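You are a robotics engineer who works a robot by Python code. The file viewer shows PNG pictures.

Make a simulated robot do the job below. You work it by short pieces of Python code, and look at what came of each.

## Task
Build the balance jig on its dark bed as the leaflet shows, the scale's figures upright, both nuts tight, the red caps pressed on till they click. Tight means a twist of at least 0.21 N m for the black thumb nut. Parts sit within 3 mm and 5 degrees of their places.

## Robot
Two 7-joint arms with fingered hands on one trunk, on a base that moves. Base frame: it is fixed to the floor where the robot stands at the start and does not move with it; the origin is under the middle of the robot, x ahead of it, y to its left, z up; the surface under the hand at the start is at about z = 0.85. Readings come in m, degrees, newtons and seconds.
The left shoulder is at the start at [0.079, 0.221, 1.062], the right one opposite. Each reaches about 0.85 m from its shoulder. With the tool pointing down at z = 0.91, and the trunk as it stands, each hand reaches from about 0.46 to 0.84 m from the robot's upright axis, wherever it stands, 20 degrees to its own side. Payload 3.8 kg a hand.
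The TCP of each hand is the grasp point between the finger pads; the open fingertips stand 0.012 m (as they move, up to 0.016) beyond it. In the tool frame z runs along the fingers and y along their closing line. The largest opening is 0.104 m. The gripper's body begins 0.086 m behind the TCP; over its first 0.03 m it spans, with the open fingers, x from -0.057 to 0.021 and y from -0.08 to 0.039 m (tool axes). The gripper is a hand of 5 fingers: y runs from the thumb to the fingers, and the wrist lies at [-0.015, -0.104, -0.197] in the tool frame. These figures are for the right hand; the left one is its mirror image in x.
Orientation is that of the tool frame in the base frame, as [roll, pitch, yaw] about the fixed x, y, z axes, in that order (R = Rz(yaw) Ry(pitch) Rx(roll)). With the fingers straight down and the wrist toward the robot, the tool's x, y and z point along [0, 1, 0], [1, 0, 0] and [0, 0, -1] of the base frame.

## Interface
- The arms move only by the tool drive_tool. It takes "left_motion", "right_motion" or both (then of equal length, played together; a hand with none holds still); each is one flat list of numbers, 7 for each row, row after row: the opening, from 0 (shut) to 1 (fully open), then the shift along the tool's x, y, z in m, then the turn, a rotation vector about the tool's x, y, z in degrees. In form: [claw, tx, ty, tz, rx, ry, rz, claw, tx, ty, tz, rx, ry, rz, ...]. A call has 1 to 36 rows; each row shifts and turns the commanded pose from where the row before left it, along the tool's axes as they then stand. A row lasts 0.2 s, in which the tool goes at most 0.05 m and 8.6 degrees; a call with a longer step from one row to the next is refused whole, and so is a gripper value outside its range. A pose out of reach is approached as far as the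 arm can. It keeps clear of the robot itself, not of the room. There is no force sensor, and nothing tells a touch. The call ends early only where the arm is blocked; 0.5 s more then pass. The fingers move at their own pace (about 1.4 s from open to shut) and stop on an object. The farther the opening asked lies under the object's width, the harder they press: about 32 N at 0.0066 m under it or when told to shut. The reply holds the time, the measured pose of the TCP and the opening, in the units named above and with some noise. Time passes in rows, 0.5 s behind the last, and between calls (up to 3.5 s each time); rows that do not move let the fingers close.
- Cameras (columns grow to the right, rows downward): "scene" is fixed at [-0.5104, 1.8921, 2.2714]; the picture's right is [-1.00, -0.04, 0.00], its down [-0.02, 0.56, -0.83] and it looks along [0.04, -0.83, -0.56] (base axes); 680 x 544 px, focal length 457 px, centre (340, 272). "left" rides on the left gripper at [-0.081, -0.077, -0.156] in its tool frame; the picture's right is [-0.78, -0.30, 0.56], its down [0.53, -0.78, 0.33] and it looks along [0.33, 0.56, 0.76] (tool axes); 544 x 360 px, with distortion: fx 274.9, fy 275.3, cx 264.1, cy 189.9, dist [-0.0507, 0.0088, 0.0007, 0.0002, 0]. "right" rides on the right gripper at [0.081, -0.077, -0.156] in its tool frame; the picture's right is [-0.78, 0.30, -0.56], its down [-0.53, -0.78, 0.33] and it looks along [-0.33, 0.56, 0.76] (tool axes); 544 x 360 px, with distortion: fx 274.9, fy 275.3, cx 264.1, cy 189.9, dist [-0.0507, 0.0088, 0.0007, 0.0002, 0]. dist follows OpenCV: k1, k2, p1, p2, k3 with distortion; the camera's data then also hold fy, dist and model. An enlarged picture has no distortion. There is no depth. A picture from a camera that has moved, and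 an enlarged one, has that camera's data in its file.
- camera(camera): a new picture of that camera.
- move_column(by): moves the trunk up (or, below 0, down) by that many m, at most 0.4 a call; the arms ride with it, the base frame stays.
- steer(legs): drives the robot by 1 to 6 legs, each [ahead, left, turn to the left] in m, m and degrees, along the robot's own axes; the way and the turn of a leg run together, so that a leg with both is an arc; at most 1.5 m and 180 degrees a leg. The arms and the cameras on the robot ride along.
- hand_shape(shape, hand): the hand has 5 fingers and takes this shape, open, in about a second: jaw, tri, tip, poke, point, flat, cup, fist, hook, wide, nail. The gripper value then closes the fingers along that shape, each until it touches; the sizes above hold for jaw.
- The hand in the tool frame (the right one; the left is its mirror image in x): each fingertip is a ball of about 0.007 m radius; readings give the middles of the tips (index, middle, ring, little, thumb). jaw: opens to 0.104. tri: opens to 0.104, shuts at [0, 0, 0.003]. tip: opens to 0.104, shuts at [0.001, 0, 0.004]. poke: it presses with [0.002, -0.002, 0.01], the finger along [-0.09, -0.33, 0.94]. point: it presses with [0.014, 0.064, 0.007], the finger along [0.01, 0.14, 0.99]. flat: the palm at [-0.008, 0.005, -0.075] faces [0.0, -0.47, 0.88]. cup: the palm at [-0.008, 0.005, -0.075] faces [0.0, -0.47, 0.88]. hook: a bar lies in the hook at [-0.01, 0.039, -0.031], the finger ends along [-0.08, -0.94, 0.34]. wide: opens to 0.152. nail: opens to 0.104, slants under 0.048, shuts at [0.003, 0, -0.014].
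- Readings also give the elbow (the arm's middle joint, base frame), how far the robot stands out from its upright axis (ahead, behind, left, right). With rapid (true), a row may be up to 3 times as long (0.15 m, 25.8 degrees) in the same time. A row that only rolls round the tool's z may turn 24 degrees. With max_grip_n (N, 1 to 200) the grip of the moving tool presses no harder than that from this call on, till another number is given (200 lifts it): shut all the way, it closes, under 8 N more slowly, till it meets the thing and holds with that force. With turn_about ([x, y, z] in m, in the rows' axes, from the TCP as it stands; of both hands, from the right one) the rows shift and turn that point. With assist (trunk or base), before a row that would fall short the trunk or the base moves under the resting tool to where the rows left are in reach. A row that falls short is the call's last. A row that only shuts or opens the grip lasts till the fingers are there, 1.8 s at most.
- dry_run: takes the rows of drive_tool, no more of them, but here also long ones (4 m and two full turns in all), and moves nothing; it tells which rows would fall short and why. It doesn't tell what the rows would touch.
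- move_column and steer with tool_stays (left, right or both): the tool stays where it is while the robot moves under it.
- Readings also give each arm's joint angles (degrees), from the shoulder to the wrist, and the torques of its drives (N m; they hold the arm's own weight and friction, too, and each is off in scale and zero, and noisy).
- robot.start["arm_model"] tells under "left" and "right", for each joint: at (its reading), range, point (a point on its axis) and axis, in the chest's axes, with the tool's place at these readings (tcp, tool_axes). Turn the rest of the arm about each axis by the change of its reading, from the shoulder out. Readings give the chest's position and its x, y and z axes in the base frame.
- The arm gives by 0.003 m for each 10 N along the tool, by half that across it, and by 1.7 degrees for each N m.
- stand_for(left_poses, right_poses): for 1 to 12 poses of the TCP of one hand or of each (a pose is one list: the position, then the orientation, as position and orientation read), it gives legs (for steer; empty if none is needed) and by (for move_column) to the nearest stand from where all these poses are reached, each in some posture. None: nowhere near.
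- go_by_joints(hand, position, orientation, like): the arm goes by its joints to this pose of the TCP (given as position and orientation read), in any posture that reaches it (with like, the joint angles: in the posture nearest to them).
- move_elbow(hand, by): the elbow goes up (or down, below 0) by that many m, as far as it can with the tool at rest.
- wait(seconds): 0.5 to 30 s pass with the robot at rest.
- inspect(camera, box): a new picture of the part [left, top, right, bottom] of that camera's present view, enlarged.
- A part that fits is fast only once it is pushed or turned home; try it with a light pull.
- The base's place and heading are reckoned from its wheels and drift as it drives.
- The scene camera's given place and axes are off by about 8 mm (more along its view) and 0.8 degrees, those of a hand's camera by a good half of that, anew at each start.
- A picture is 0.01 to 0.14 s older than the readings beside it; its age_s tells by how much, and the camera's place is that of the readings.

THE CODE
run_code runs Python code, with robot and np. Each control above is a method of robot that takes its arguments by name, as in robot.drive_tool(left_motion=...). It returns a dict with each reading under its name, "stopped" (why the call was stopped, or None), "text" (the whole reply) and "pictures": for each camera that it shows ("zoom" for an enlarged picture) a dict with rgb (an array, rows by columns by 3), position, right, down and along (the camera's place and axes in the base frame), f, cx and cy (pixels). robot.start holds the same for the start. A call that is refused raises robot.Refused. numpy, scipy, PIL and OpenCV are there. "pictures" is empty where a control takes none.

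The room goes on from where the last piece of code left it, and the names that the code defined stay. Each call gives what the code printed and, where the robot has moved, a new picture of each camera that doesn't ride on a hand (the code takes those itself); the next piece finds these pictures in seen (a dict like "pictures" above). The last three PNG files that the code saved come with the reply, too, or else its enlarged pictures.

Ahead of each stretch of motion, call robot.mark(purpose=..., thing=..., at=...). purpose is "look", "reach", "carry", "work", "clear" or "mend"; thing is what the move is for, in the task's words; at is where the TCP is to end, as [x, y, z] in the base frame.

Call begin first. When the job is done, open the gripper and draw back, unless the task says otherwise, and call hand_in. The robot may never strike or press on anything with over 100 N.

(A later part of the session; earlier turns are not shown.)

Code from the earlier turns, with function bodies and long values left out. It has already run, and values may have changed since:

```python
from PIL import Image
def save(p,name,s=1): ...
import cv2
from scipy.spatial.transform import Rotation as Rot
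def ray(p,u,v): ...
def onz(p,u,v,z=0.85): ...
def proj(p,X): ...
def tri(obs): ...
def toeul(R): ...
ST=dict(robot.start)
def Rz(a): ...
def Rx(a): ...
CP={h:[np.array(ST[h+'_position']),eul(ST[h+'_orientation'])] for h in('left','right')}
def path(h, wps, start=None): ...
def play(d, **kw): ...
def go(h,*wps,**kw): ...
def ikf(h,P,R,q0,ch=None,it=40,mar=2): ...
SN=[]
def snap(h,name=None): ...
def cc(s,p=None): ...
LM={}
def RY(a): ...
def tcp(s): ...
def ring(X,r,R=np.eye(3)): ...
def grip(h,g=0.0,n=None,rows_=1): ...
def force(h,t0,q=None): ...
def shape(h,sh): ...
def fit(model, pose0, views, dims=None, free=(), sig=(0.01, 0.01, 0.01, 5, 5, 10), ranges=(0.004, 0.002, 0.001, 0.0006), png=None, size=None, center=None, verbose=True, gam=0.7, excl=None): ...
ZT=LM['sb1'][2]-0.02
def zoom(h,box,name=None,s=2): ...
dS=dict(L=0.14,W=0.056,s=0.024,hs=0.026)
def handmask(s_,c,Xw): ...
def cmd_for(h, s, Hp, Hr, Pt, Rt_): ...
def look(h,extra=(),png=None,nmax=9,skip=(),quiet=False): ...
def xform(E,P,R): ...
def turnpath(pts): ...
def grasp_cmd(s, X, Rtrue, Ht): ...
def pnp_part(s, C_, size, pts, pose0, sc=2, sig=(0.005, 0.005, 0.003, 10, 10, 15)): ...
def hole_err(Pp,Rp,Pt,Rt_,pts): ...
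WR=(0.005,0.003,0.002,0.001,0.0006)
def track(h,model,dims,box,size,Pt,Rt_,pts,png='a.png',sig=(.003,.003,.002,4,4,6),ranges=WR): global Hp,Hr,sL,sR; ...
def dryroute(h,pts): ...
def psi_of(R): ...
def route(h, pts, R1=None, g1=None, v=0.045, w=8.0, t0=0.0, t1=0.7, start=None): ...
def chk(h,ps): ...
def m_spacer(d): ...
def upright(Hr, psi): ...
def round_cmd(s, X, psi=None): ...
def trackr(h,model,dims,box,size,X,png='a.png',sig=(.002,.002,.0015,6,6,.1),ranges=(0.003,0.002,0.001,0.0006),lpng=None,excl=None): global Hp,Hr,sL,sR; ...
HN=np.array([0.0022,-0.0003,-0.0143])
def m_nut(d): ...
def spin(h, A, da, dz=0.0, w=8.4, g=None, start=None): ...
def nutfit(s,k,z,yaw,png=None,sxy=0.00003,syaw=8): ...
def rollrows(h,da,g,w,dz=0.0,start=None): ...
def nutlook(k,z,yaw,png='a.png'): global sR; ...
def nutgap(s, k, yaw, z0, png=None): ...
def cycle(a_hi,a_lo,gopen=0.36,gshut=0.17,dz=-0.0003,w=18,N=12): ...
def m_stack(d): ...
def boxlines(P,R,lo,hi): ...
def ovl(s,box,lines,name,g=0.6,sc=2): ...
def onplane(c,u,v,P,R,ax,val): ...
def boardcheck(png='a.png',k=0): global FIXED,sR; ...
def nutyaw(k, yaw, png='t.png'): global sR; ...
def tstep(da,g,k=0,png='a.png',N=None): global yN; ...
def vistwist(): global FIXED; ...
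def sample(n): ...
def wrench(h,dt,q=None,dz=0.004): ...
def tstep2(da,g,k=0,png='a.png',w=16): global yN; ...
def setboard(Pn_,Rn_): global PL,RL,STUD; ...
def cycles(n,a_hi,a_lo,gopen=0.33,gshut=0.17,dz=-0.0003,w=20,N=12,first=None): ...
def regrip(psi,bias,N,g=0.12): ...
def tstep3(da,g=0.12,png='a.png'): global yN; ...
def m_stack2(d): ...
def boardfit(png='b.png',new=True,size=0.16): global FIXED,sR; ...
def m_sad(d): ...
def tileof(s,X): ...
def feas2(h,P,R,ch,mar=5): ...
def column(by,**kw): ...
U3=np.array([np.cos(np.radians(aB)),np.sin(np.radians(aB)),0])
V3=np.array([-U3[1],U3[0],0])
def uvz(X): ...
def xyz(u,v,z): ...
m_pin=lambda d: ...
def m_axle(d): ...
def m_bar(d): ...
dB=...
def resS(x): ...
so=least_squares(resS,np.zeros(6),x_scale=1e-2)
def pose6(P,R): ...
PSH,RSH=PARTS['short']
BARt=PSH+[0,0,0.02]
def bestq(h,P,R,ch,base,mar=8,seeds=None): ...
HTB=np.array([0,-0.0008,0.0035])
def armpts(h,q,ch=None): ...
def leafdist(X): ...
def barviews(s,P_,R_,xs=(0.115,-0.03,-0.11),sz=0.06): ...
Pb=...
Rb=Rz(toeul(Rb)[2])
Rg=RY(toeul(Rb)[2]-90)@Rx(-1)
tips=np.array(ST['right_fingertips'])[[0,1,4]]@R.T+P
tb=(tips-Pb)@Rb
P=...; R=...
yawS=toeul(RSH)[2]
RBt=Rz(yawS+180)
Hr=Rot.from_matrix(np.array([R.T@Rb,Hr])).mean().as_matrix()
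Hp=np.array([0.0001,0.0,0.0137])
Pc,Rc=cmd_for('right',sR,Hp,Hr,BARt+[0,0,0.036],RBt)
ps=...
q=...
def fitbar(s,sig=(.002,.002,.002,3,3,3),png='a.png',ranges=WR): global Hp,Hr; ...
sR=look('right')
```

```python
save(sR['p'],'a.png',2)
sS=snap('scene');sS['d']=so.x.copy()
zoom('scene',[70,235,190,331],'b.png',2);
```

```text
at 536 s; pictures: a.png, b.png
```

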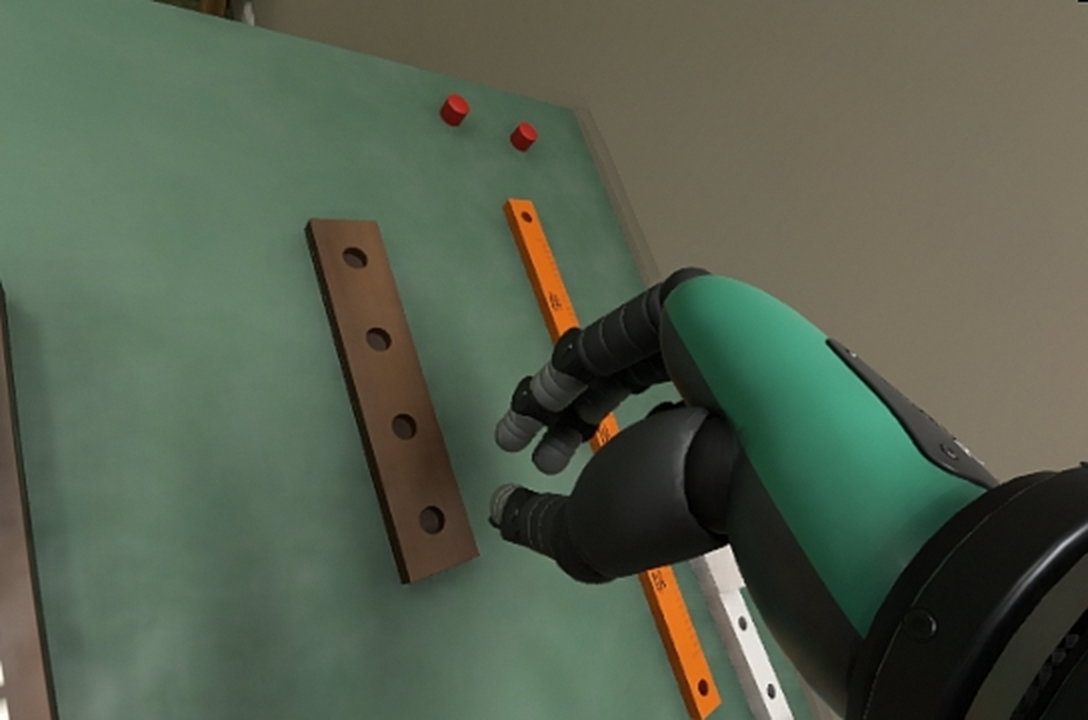

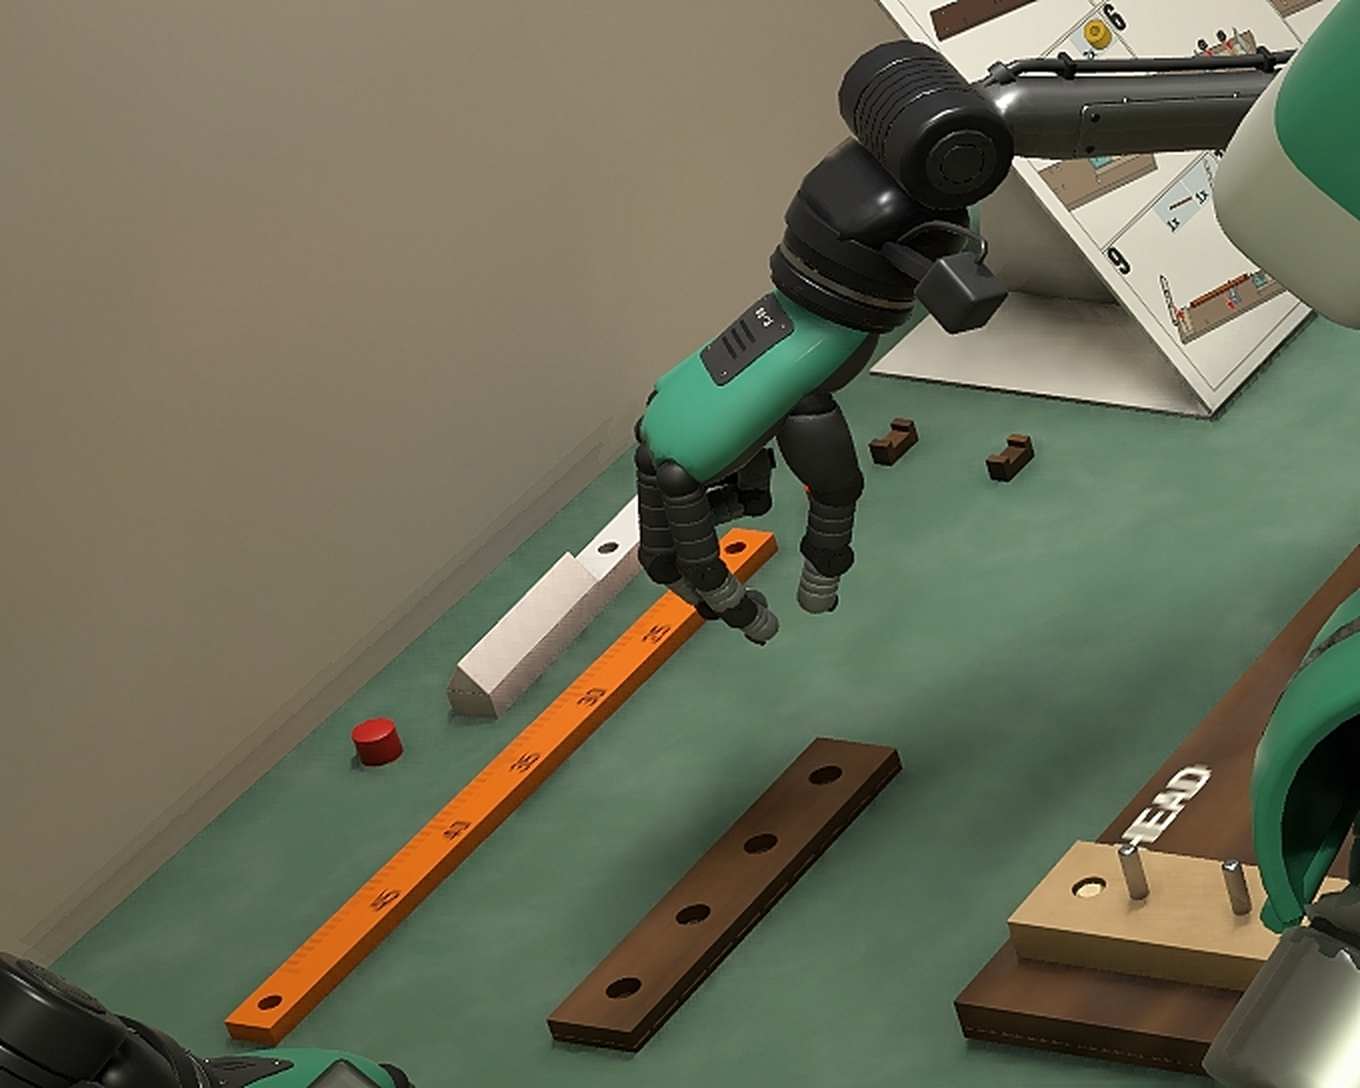

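```python
c=cc(sR)
h1=onz(c,742/2,624/2,ZT+0.0148);h2=onz(c,771/2,691/2,ZT+0.0148);print(uvz(h1),uvz(h2))
a=h1-h2;Pb0=np.r_[((h1+h2)/2)[:2],ZT];Rb0=Rz(np.degrees(np.arctan2(a[1],a[0])))
ts_=zoom('scene',[100,255,160,303])
Pb,Rb,_=fit(m_bar,(Pb0,Rb0),barviews(sR,Pb0,Rb0,xs=(0.03,-0.02),sz=0.07),dB,sig=(.004,.004,.0002,.1,.1,3),ranges=WR,excl=handmask);print(uvz(Pb))
ovl(sS,[100,255,160,303],[np.array([e[1],e[2]]) for e in xform(m_bar(dB),Pb,Rb) if e[0]=='l'],'a.png',sc=1)
nl=[s for s in SN if s['h']=='right' and 'tips' in s and s['tips'][0,2]<-0.008]
for s in nl[::3]: print(s['id'],s['t'],(s['tips']*1000).round(1).tolist())
ims=[cv2.resize(s['p']['rgb'],None,fx=2,fy=2,interpolation=cv2.INTER_CUBIC)[200:700,350:900] for s in (nl[0],nl[3])]
Image.fromarray((255*(np.hstack(ims)/255.)**0.6).astype(np.uint8)).save('b.png')
```

```text
[0.7506 0.0822 0.8645] [0.7547 0.0346 0.8645]
fit P [ 0.752  -0.0794  0.8497] rpy [-0.01  0.   83.34] moved mm [ 1.4  1.1 -0. ] deg [-0.  -0.  -0.9] sd [0.14 0.11 0.12] [0.06 0.06 0.1 ] {}
[0.7539 0.0597 0.8497]
134 185.5 [[2.6, 21.1, -14.2], [-8.5, -3.6, -47.6], [-24.9, -6.5, -55.8], [-35.5, -8.1, -62.7], [1.4, -25.3, -15.4]]
138 188.0 [[1.8, 18.0, -14.4], [-9.1, -4.0, -46.8], [-24.9, -6.5, -55.8], [-36.4, -7.6, -61.9], [2.2, -19.2, -14.1]]
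141 192.0 [[3.0, 15.0, -12.8], [-9.3, -3.4, -57.6], [-24.9, -5.1, -63.9], [-36.7, -6.0, -69.2], [3.3, -16.4, -14.9]]
144 195.9 [[2.8, 22.8, -13.2], [-8.9, -3.3, -46.4], [-25.3, -7.2, -55.8], [-36.2, -8.1, -62.2], [1.7, -23.7, -15.4]]
148 203.0 [[2.9, 15.0, -13.5], [-8.9, -2.9, -51.6], [-24.4, -7.0, -58.0], [-35.4, -8.1, -64.8], [2.2, -17.2, -14.9]]
151 208.8 [[2.9, 15.0, -13.5], [-9.2, -3.5, -56.8], [-25.1, -5.9, -63.9], [-36.1, -6.7, -68.8], [2.0, -15.8, -15.3]]
154 211.6 [[2.9, 15.0, -13.5], [-9.2, -3.5, -56.8], [-25.1, -5.9, -63.9], [-36.1, -6.7, -68.8], [2.0, -15.8, -15.3]]
at 536 s; pictures: a.png, b.png
```

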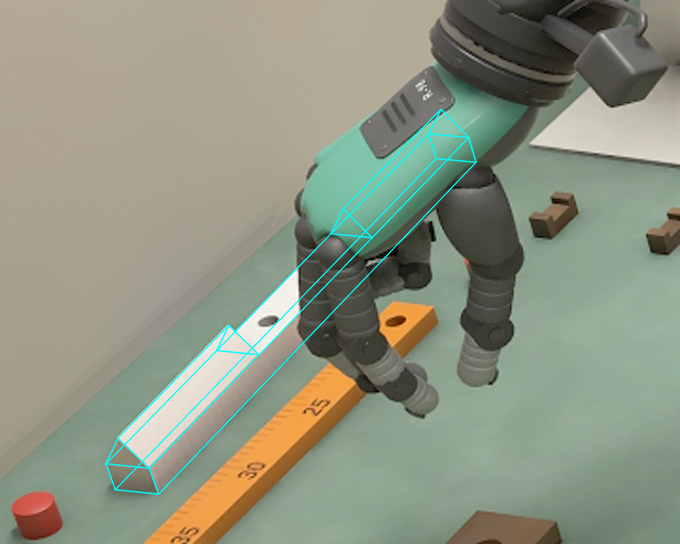

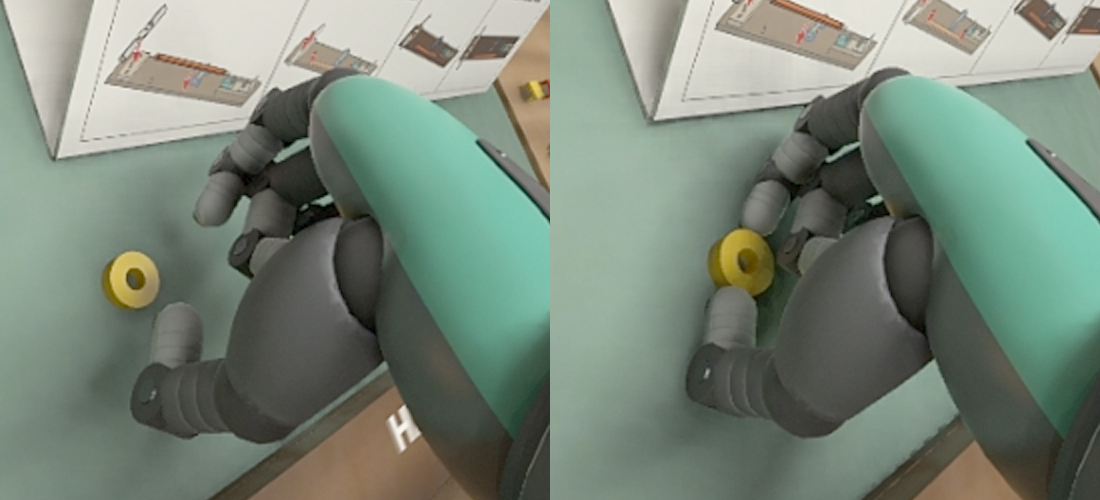

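```python
def toolray(s,u,v,x):
    c=cc(s);P,R=tcp(s);o,d=ray(c,u,v);o=R.T@(o-P);d=R.T@d;return o+d*(x-o[0])/d[0]
s=nl[0];f_=lambda a,b:((a+350)/2-.25,(b+200)/2-.25)
print('tips',s['tips'][[0,4]]*1000)
for nm,uv,xs in (('thumb IP cap',(152,398),(0.008,0.010,0.012)),('index DIP cap',(219,166),(0.010,0.012)),('index PIP cap',(262,112),(0.012,0.015)),('middle DIP cap',(239,256),(-0.003,-0.001,0.001))):
    print(nm,[(toolray(s,*f_(*uv),x)*1000).round(1).tolist() for x in xs])
P,R=tcp(s);print('thumb tip px',proj(cc(s),P+R@s['tips'][4])*2-[350,200],proj(cc(s),P+R@s['tips'][0])*2-[350,200])
sc_=[x for x in SN if x['h']=='scene'];print([(x['id'],x['t'],len(x['z'])) for x in sc_])
```

```text
tips [[  2.6  21.1 -14.2]
 [  1.4 -25.3 -15.4]]
thumb IP cap [[8.0, -49.4, -25.3], [10.0, -50.3, -28.9], [12.0, -51.2, -32.6]]
index DIP cap [[10.0, 31.0, -23.7], [12.0, 27.9, -27.5]]
index PIP cap [[12.0, 43.5, -44.4], [15.0, 38.1, -49.3]]
middle DIP cap [[-3.0, -0.1, -30.9], [-1.0, -2.0, -33.9], [1.0, -4.0, -37.0]]
thumb tip px [[176.8226 329.7591]] [[210.8629 207.5328]]
[(71, 95.4, 1), (72, 95.4, 3), (278, 515.2, 0), (288, 536.1, 0)]
at 536 s; pictures: none, as the robot has not moved
```

```python
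print(HN)
Pb[2]=ZT;Rb=Rz(toeul(Rb)[2]);Rg=RY(toeul(Rb)[2]-90)@Rx(2)
Xm=Pb+[0,0,0.0085]-Rb@[0.0007,0,0]
Pc,Rc=grasp_cmd(sR,Xm+[0,0,0.028],Rg,HN);print(Pc)
robot.mark(purpose='mend',thing='white cross bar',at=list(Pc-[0,0,0.028]))
shape('right','nail')
ps=route('right',[(Pc-0.06*U3+0.035*V3+[0,0,0.05],6),(Pc,psi_of(Rc))],R1=Rc,g1=0.30,t0=0,t1=0.5,v=0.035)
if chk('right',ps+path('right',[dict(d=[0,0,-0.028],n=2)],start=ps[-1])):
    play({'right':ps},max_grip_n=10)
    sR=look('right');save(sR['p'],'b.png',2);P,R=tcp(sR)
    Pb,Rb,_=fit(m_bar,(Pb,Rb),barviews(sR,Pb,Rb,xs=(0.02,0.07,0.12,-0.12),sz=0.05),dB,sig=(.003,.003,.0003,.1,.1,1.5),ranges=WR,excl=handmask);print(uvz(Pb),R.T@(Pb-P)*1000,toeul(R.T@Rb),ST['right_fingertips'])
    ovl(sR,[130,140,400,320],[np.array([e[1],e[2]]) for e in xform(m_bar(dB),Pb,Rb) if e[0]=='l']+[ring(Pb+Rb@[sg*0.024,0,dB['h']],0.0046) for sg in(1,-1)],'a.png')
    zoom('scene',[100,250,170,306],'c.png',1.6)
```

```text
[ 0.0022 -0.0003 -0.0143]
[ 0.7509 -0.084   0.8714]
[[0.0008, 0.0588, 0.0029], [-0.009, -0.0036, -0.0454], [-0.0249, -0.0066, -0.055], [-0.0359, -0.0081, -0.0612], [-0.0001, -0.0573, 0.0017]] 0.0992
11 rows: every row is in reach
right 
right t 539.2 P [ 0.7507 -0.084   0.8698] o [-177.3, 0.1, 83.3] err mm [-0.2  0.  -1.6] deg [0.2 0.5 0.2] w 0.0315 q [73.0, 37.0, -50.0, 52.0, 51.0, -62.0, 15.0]
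snap 289 right used {'sc2': 0.02, 'c2': 0.01} not [] 
   tcp [ 0.7504 -0.0828  0.8698] -cmd mm [-0.6  1.2 -1.6] deg [0.25 0.42 0.24] -rd [-0.3  1.2  0. ]
fit P [ 0.7519 -0.0796  0.8494] rpy [-0.04  0.07 83.41] moved mm [-0.1 -0.2 -0.3] deg [-0.1 -0.   0.1] sd [0.04 0.04 0.1 ] [0.05 0.04 0.02] {}
[0.7538 0.0595 0.8494] [ 3.3404  2.1363 20.3472] [177.3047   0.0073  -0.0774] [[0.0013, 0.0225, -0.0144], [-0.0087, -0.0041, -0.0478], [-0.0249, -0.0066, -0.055], [-0.0359, -0.0081, -0.0612], [0.0022, -0.0235, -0.0144]]
at 539 s; pictures: scene, b.png, a.png, c.png
```

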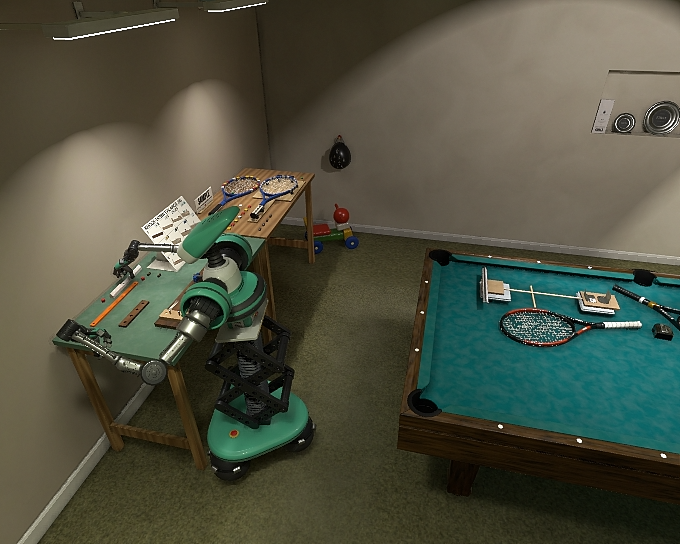

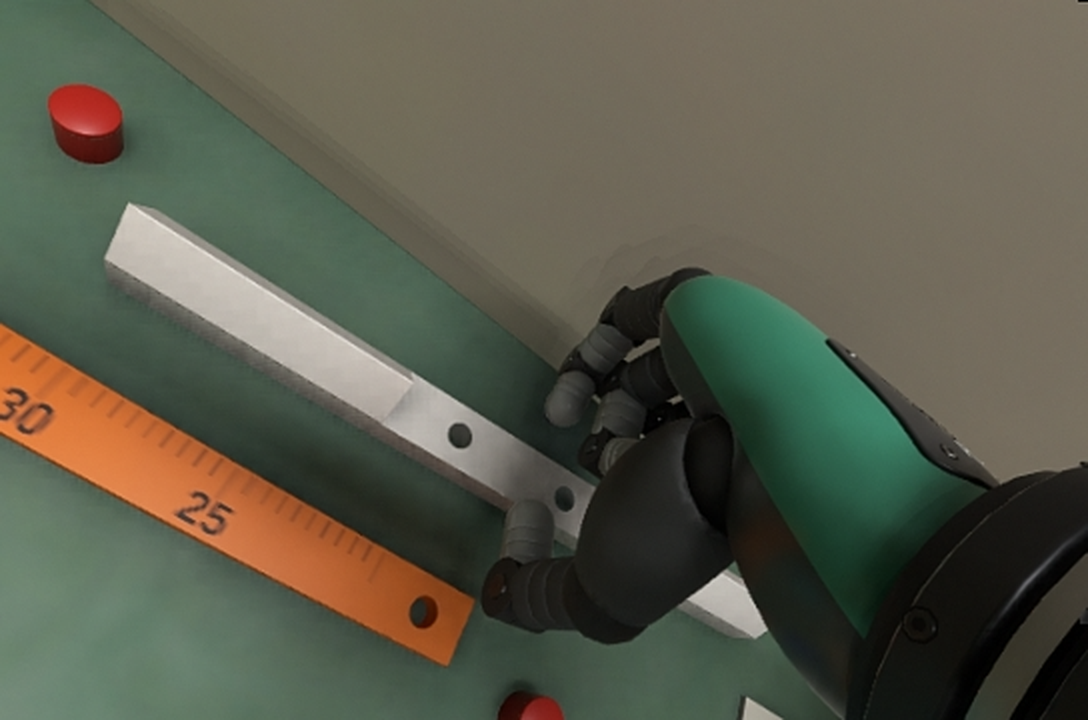

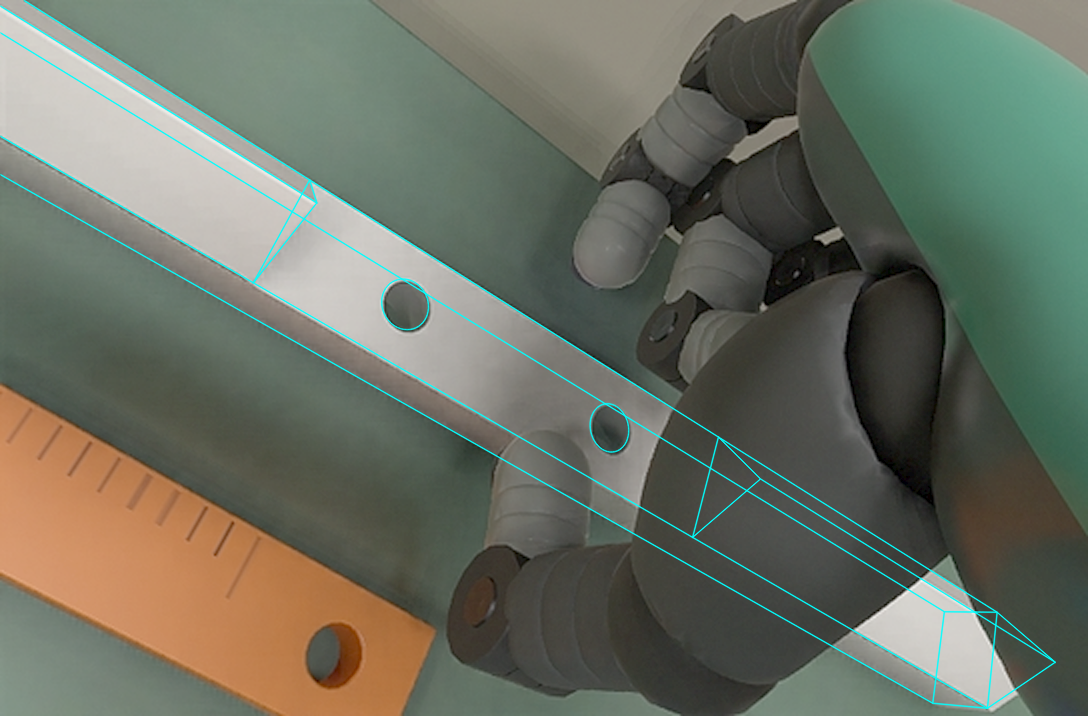

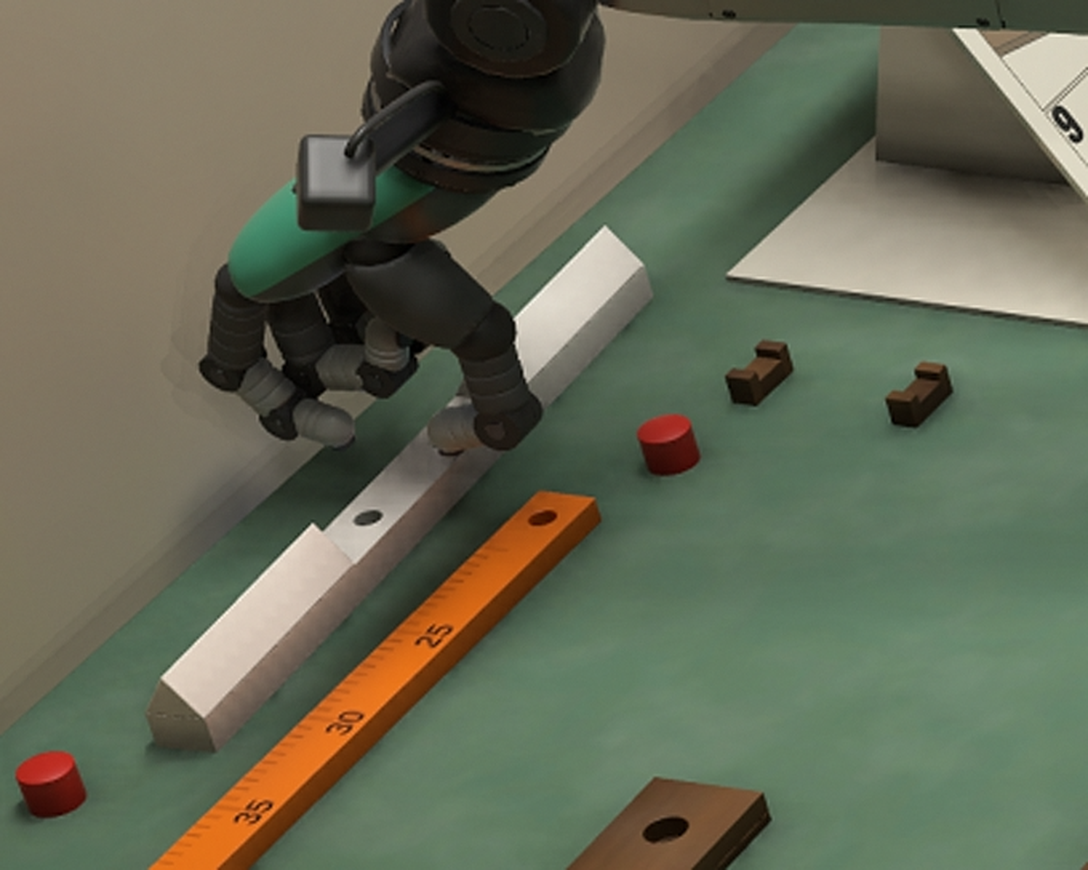

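```python
cS=cc(sS,zoom('scene',[100,250,170,306]));cH=cc(sR,zoom('right',[130,140,400,320]))
g_=lambda a,b:np.array([(a+.5)/1.6-.5,(b+.5)/1.6-.5])
off=np.mean([proj(cS,LM['sc2'])[0]-g_(542,517),proj(cS,Pb+Rb@[0.024,0,0.0148])[0]-g_(368,517)],0);print(off)
P,R=tcp(sR)
for nm,a,b in (('thumb cap',(497,432),(481,601)),('middle DIP',(376,380),(664,328)),('index PIP',(214,368),(703,52))):
    X,r=tri([(cS,*(g_(*a)+off)),(cH,(b[0]+.5)/2-.5,(b[1]+.5)/2-.5)]);print(nm,(R.T@(X-P)*1000).round(1),np.round(np.array(r)*1000,1))
print(proj(cS,P+np.array(ST['right_fingertips'])[[0,4]]@R.T)*1.6-off*1.6)
```

```text
[0.6774 1.47  ]
thumb cap [  7.6 -45.  -19.5] [0.3 0.3]
middle DIP [ -2.5   3.3 -31.3] [0.1 0.1]
index PIP [ 10.5  52.2 -40.9] [1.7 1.7]
[[334.84   423.3337]
 [453.734  431.5625]]
at 539 s; pictures: 2535_zoom.png, 2536_zoom.png
```

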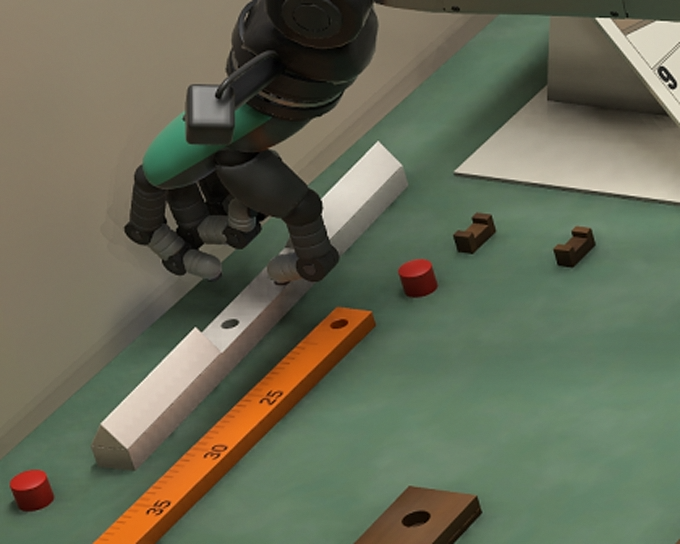

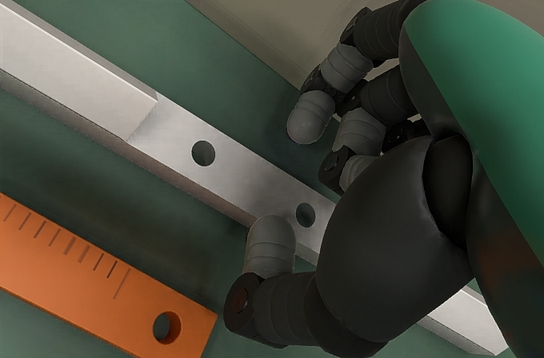

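```python
Pb[2]=ZT;Rb=Rz(toeul(Rb)[2]);Rg=RY(toeul(Rb)[2]-90)@Rx(2);UB=-Rb[:,1]
HNr=np.array([0.0022,-0.0005,-0.0144])
Xm=Pb+[0,0,0.0135]-Rb@[0.0005,0,0]+0.0025*UB
Pc,Rc=grasp_cmd(sR,Xm,Rg,HNr)
go('right',dict(P=Pc,R=Rc,n=3))
sR=look('right');P,R=tcp(sR)
tips=np.array(ST['right_fingertips'])[[0,4]]@R.T+P;print((((tips-Pb)@Rb)*1000).round(1))
Xm=Pb+[0,0,0.008]-Rb@[0.0005,0,0]+0.005*UB
Pc,Rc=grasp_cmd(sR,Xm,Rg,HNr);print((Pc-CP['right'][0])*1000)
go('right',dict(P=Pc,g=0.24,n=2,ease=False),dict(g=0.0,jump=True,n=2),max_grip_n=10)
sR=look('right');P,R=tcp(sR)
tips=np.array(ST['right_fingertips'])[[0,4]]@R.T+P;print((((tips-Pb)@Rb)*1000).round(1))
Hp,Hr=R.T@(Pb+0.005*UB-P),R.T@Rb
Pp,Rp=fitbar(sR,sig=(.003,.003,.001,2,1,3))
print('tips on bar',(((tips-Pp)@Rp)*1000).round(1))
zoom('scene',[100,250,170,306],'c.png',1.6);
```

```text
right t 540.2 P [ 0.7538 -0.083   0.8485] o [-177.9, 0.0, 83.4] err mm [-0.9  0.8 -1.9] deg [0.3 0.5 0.2] w 0.0313 q [71.0, 35.0, -50.0, 49.0, 50.0, -58.0, 14.0]
snap 290 right used {'sc2': 0.02, 'c2': 0.01} not [] 
   tcp [ 0.7537 -0.0823  0.8481] -cmd mm [-0.9  1.5 -2.2] deg [0.19 0.5  0.23] -rd [-0.1  0.7 -0.4]
[[ -1.2 -25.1  12. ]
 [ -0.3  20.8  13.7]]
[ 2.8296 -0.5233 -4.8598]
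right t 541.8 P [ 0.7572 -0.086   0.8467] o [-178.1, 0.1, 83.3] err mm [-0.3 -1.7  1.2] deg [0.1 0.3 0.1] w 0.0203 q [72.0, 34.0, -50.0, 47.0, 50.0, -58.0, 13.0]
snap 291 right used {'sc2': 0.03, 'c2': 0.03} not [] 
   tcp [ 0.757  -0.0834  0.8449] -cmd mm [-0.5  0.9 -0.6] deg [0.14 0.34 0.24] -rd [-0.2  2.6 -1.8]
[[ -0.2 -23.1   9.4]
 [ -0.4   9.4  11.9]]
in hand [ 3.6  1.7 -3.6] [178.33   0.37  -0.26] world [ 0.24 -0.28 83.65] [[0.003, 0.0172, -0.0148], [-0.009, -0.004, -0.057]] [0.0028, -0.0154, -0.0162]
tips on bar [[ -0.6 -15.8  10.8]
 [ -0.6  16.7  13.1]]
at 542 s; pictures: scene, a.png, c.png
```

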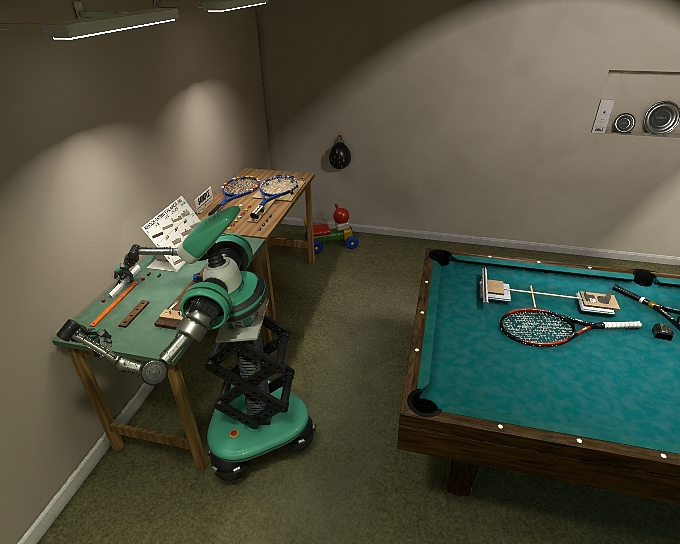

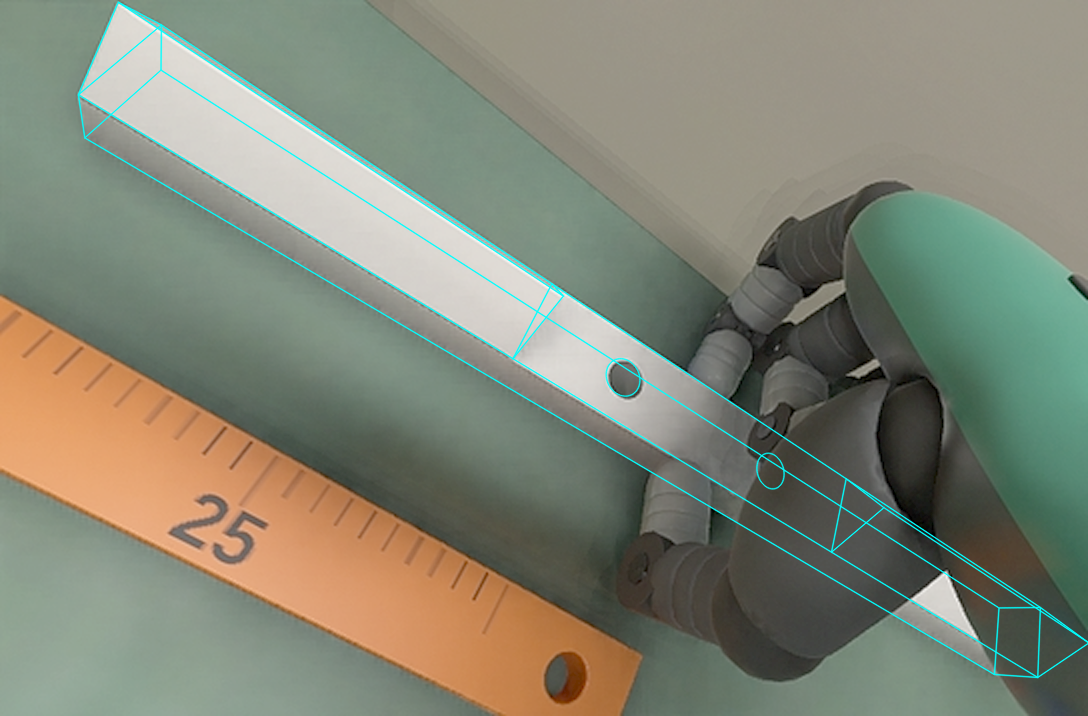

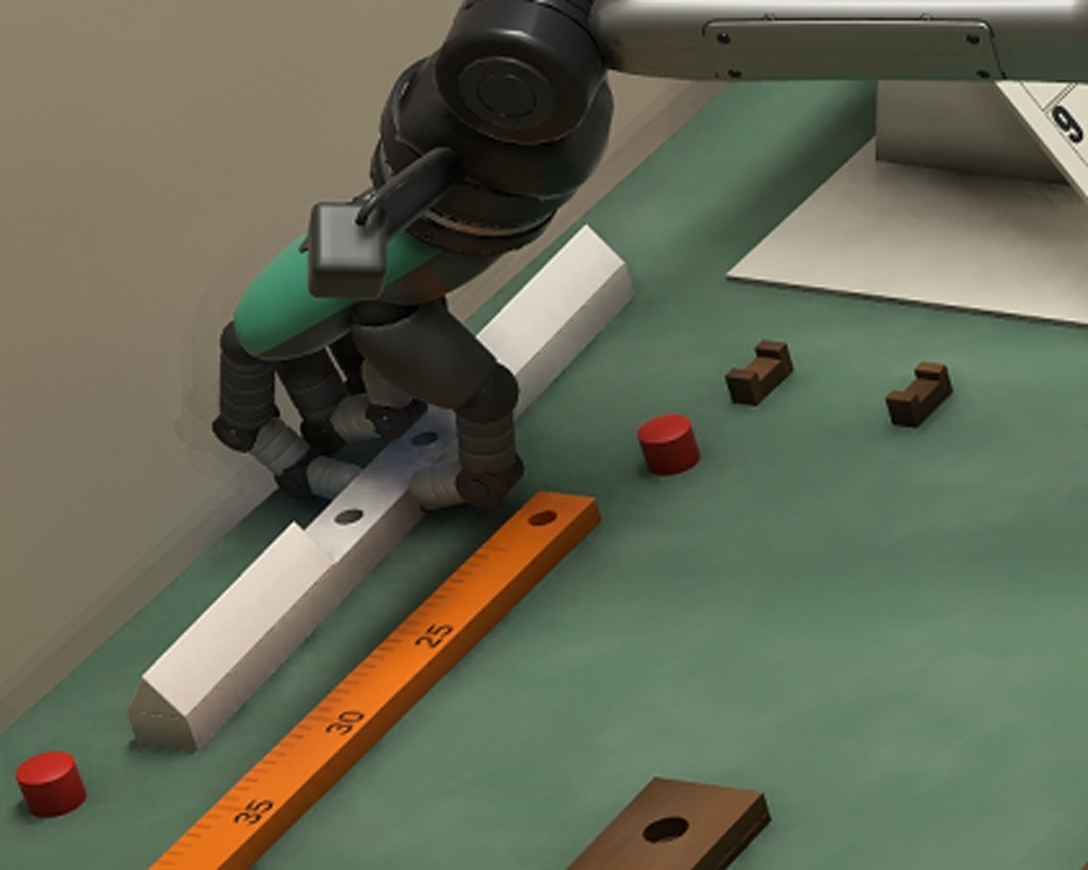

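```python
Pb=Pp.copy();Pb[2]=ZT;Rb=Rz(toeul(Rp)[2])
Rc=CP['right'][1]@Rx(-1.5)
Pn=CP['right'][0]+CP['right'][1]@HNr-Rc@HNr+[0,0,-0.0058]
t0=np.array(ST['right_joint torques'])
go('right',dict(g=0.255,jump=True,n=1),dict(P=Pn,R=Rc,n=2,ease=False))
sR=look('right');P,R=tcp(sR)
tips=np.array(ST['right_fingertips'])[[0,4]]@R.T+P;print((((tips-Pb)@Rb)*1000).round(1),force('right',t0))
```

```text
right t 543.5 P [ 0.7577 -0.0827  0.843 ] o [179.9, -0.4, 83.3] err mm [-0.2  1.7  3.3] deg [ 0.6 -0.2  0.1] w 0.0268 q [70.0, 35.0, -49.0, 50.0, 49.0, -56.0, 15.0]
snap 292 right used {'sc2': 0.04, 'c2': 0.05} not [] 
   tcp [ 0.7581 -0.0819  0.8418] -cmd mm [0.2 2.5 2.1] deg [ 0.5  -0.27  0.26] -rd [ 0.4  0.8 -1.2]
[[  0.3 -18.9   6.5]
 [  0.1  21.7   6.6]] [ 0.0153 -0.3112 -3.4401]
at 544 s; pictures: scene, 2554_zoom.png, 2555_zoom.png
```

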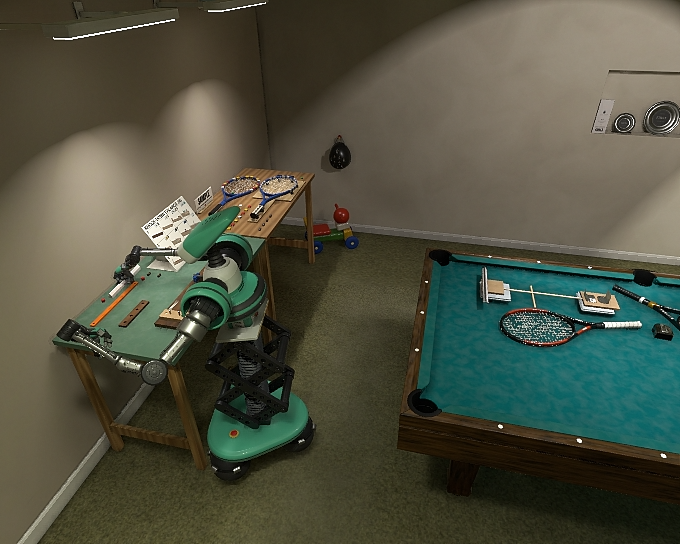

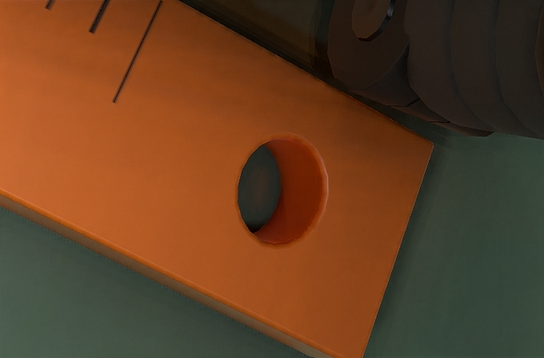

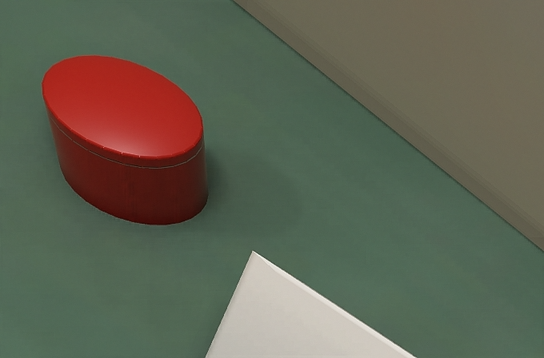

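```python
grip('right',0.0,10,rows_=2)
sR=look('right',quiet=True);P,R=tcp(sR);Hp,Hr=R.T@(Pb-P),R.T@Rb
tips=np.array(ST['right_fingertips'])[[0,4]]@R.T+P;print((((tips-Pb)@Rb)*1000).round(1))
robot.mark(purpose='carry',thing='white cross bar',at=list(BARt+[0,0,-0.007]))
go('right',dict(d=[0,0,0.018],n=3,ease=False))
sR=look('right');Pp,Rp=fitbar(sR,sig=(.002,.002,.002,3,3,3));P,R=tcp(sR)
tips=np.array(ST['right_fingertips'])[[0,4]]@R.T+P;print('tips on bar',(((tips-Pp)@Rp)*1000).round(1),'height',Pp[2]-ZT)
zoom('scene',[100,250,170,306],'c.png',1.6);
```

```text
right t 544.4 P [ 0.7587 -0.0829  0.8421] o [180.0, -0.4, 83.3] err mm [0.8 1.5 2.4] deg [ 0.6 -0.1  0.1] w 0.0207 q [70.0, 35.0, -49.0, 50.0, 49.0, -56.0, 15.0]
[[  1.2 -15.1   6.8]
 [  0.   17.5   8. ]]
right t 545.4 P [ 0.7578 -0.0838  0.8555] o [-179.6, -0.1, 83.3] err mm [-0.1  0.6 -2.2] deg [0.3 0.3 0.1] w 0.0172 q [71.0, 36.0, -49.0, 51.0, 49.0, -58.0, 15.0]
snap 294 right used {'sc2': 0.02, 'c2': 0.03} not [] 
   tcp [ 0.7578 -0.0831  0.8546] -cmd mm [-0.1  1.3 -3.1] deg [0.39 0.24 0.21] -rd [-0.   0.7 -0.9]
in hand [ 1.3  0.3 -5.4] [-178.97    0.75    0.05] world [ 1.37 -0.91 83.32] [[0.0025, 0.0155, -0.0132], [-0.0093, -0.0041, -0.057]] [0.0026, -0.0171, -0.0142]
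tips on bar [[  1.4 -15.    8.1]
 [  1.4  17.6   8.5]] height 0.010251425105566092
at 545 s; pictures: scene, a.png, c.png
```

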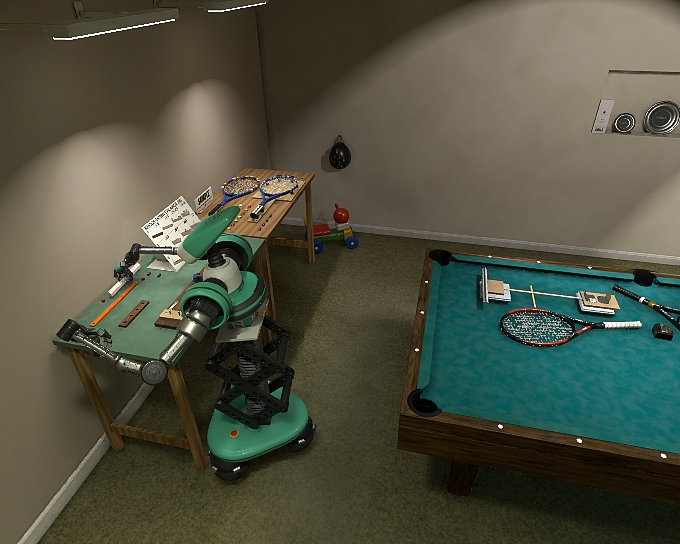

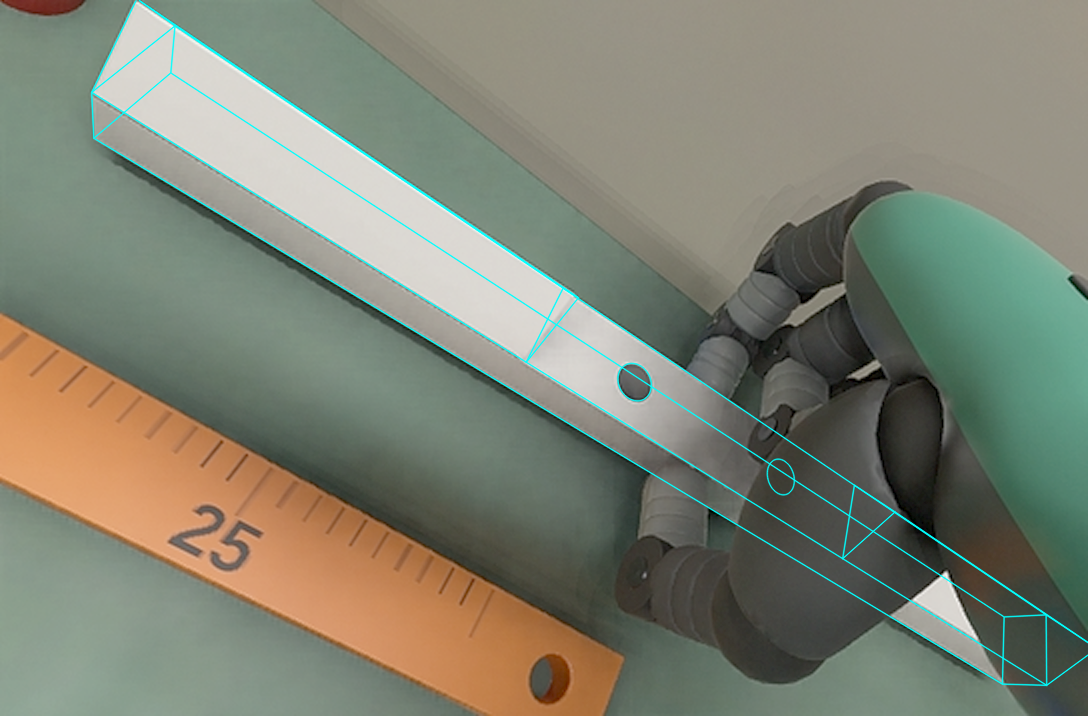

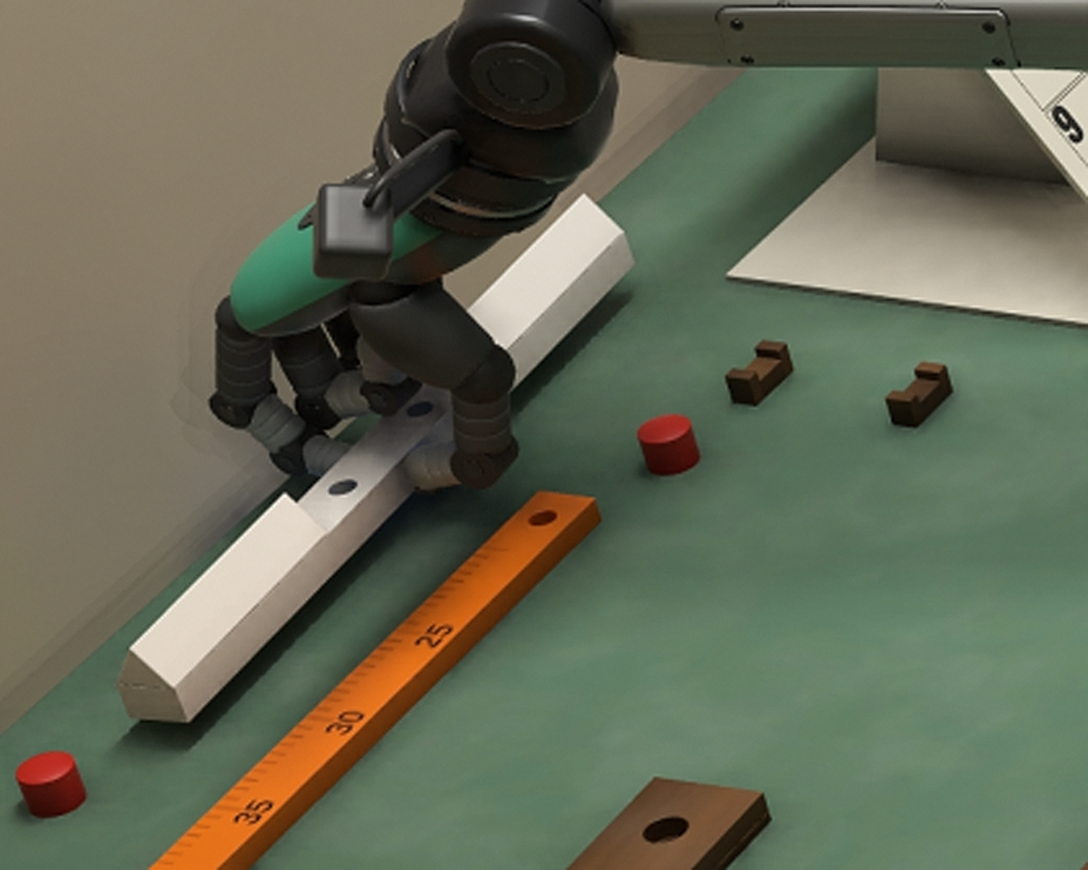

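```python
Pc,Rc=cmd_for('right',sR,Hp,Hr,BARt+[0,0,0.036],RBt);print(Pc,toeul(Rc),psi_of(Rc))
P0=CP['right'][0]
ps=route('right',[(P0+[0,0,0.02]+0.004*V3-0.004*U3,psi_of(CP['right'][1])),(xyz(0.71,0.10,0.905),2),(xyz(0.60,0.18,0.93),24),(xyz(0.46,0.255,0.94),56),(Pc,psi_of(Rc))],R1=Rc,v=0.03,w=6)
chk('right',ps+path('right',[dict(d=[0,0,-0.038],n=2)],start=ps[-1]))
for p,r,g in ps[::2]+ps[-1:]: print('ends',uvz(p+r@(Hp+Hr@[0.14,0,0])).round(3),uvz(p+r@(Hp+Hr@[-0.14,0,0])).round(3))
play({'right':ps[:11]})
sR=look('right');Pp,Rp=fitbar(sR,sig=(.002,.002,.002,3,3,3));P,R=tcp(sR)
tips=np.array(ST['right_fingertips'])[[0,4]]@R.T+P;print('tips on bar',(((tips-Pp)@Rp)*1000).round(1),'height',Pp[2]-ZT)
```

```text
[0.3658 0.2276 0.9255] [178.6827   1.1017 169.6657] 79.69105798107844
21 rows: every row is in reach
right 
ends [0.745 0.203 0.888] [ 0.764 -0.076  0.886]
ends [0.69  0.233 0.909] [ 0.744 -0.042  0.907]
ends [0.627 0.261 0.922] [ 0.721 -0.003  0.921]
ends [0.56  0.286 0.932] [0.695 0.04  0.931]
ends [0.488 0.303 0.938] [0.666 0.087 0.938]
ends [0.418 0.312 0.943] [0.636 0.137 0.942]
ends [0.35  0.313 0.945] [0.6   0.186 0.945]
ends [0.287 0.308 0.944] [0.555 0.229 0.944]
ends [0.229 0.3   0.938] [0.506 0.264 0.939]
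ends [0.177 0.29  0.93 ] [0.457 0.291 0.932]
ends [0.177 0.29  0.93 ] [0.457 0.291 0.932]
right t 548.2 P [0.5607 0.1229 0.9369] o [179.5, 0.5, 131.0] err mm [ 0.9  0.  -0.3] deg [0.  0.3 0.1] w 0.0169 q [60.0, 55.0, -48.0, 112.0, 70.0, -69.0, 6.0]
snap 295 right used {'sc1': 0.08, 'c4': 0.07, 'c1': 0.06} not [] 
   tcp [0.5598 0.124  0.9356] -cmd mm [-0.   1.2 -1.6] deg [0.02 0.32 0.21] -rd [-0.9  1.1 -1.3]
in hand [ 1.2  0.5 -5.2] [-178.85    0.51   -0.14] world [  0.63  -0.01 131.23] [[0.0025, 0.0155, -0.0132], [-0.0085, -0.0022, -0.0589]] [0.0017, -0.0171, -0.0149]
tips on bar [[  1.3 -14.8   8.3]
 [  0.6  17.8   9.3]] height 0.09112255309974393
at 548 s; pictures: scene, a.png
```

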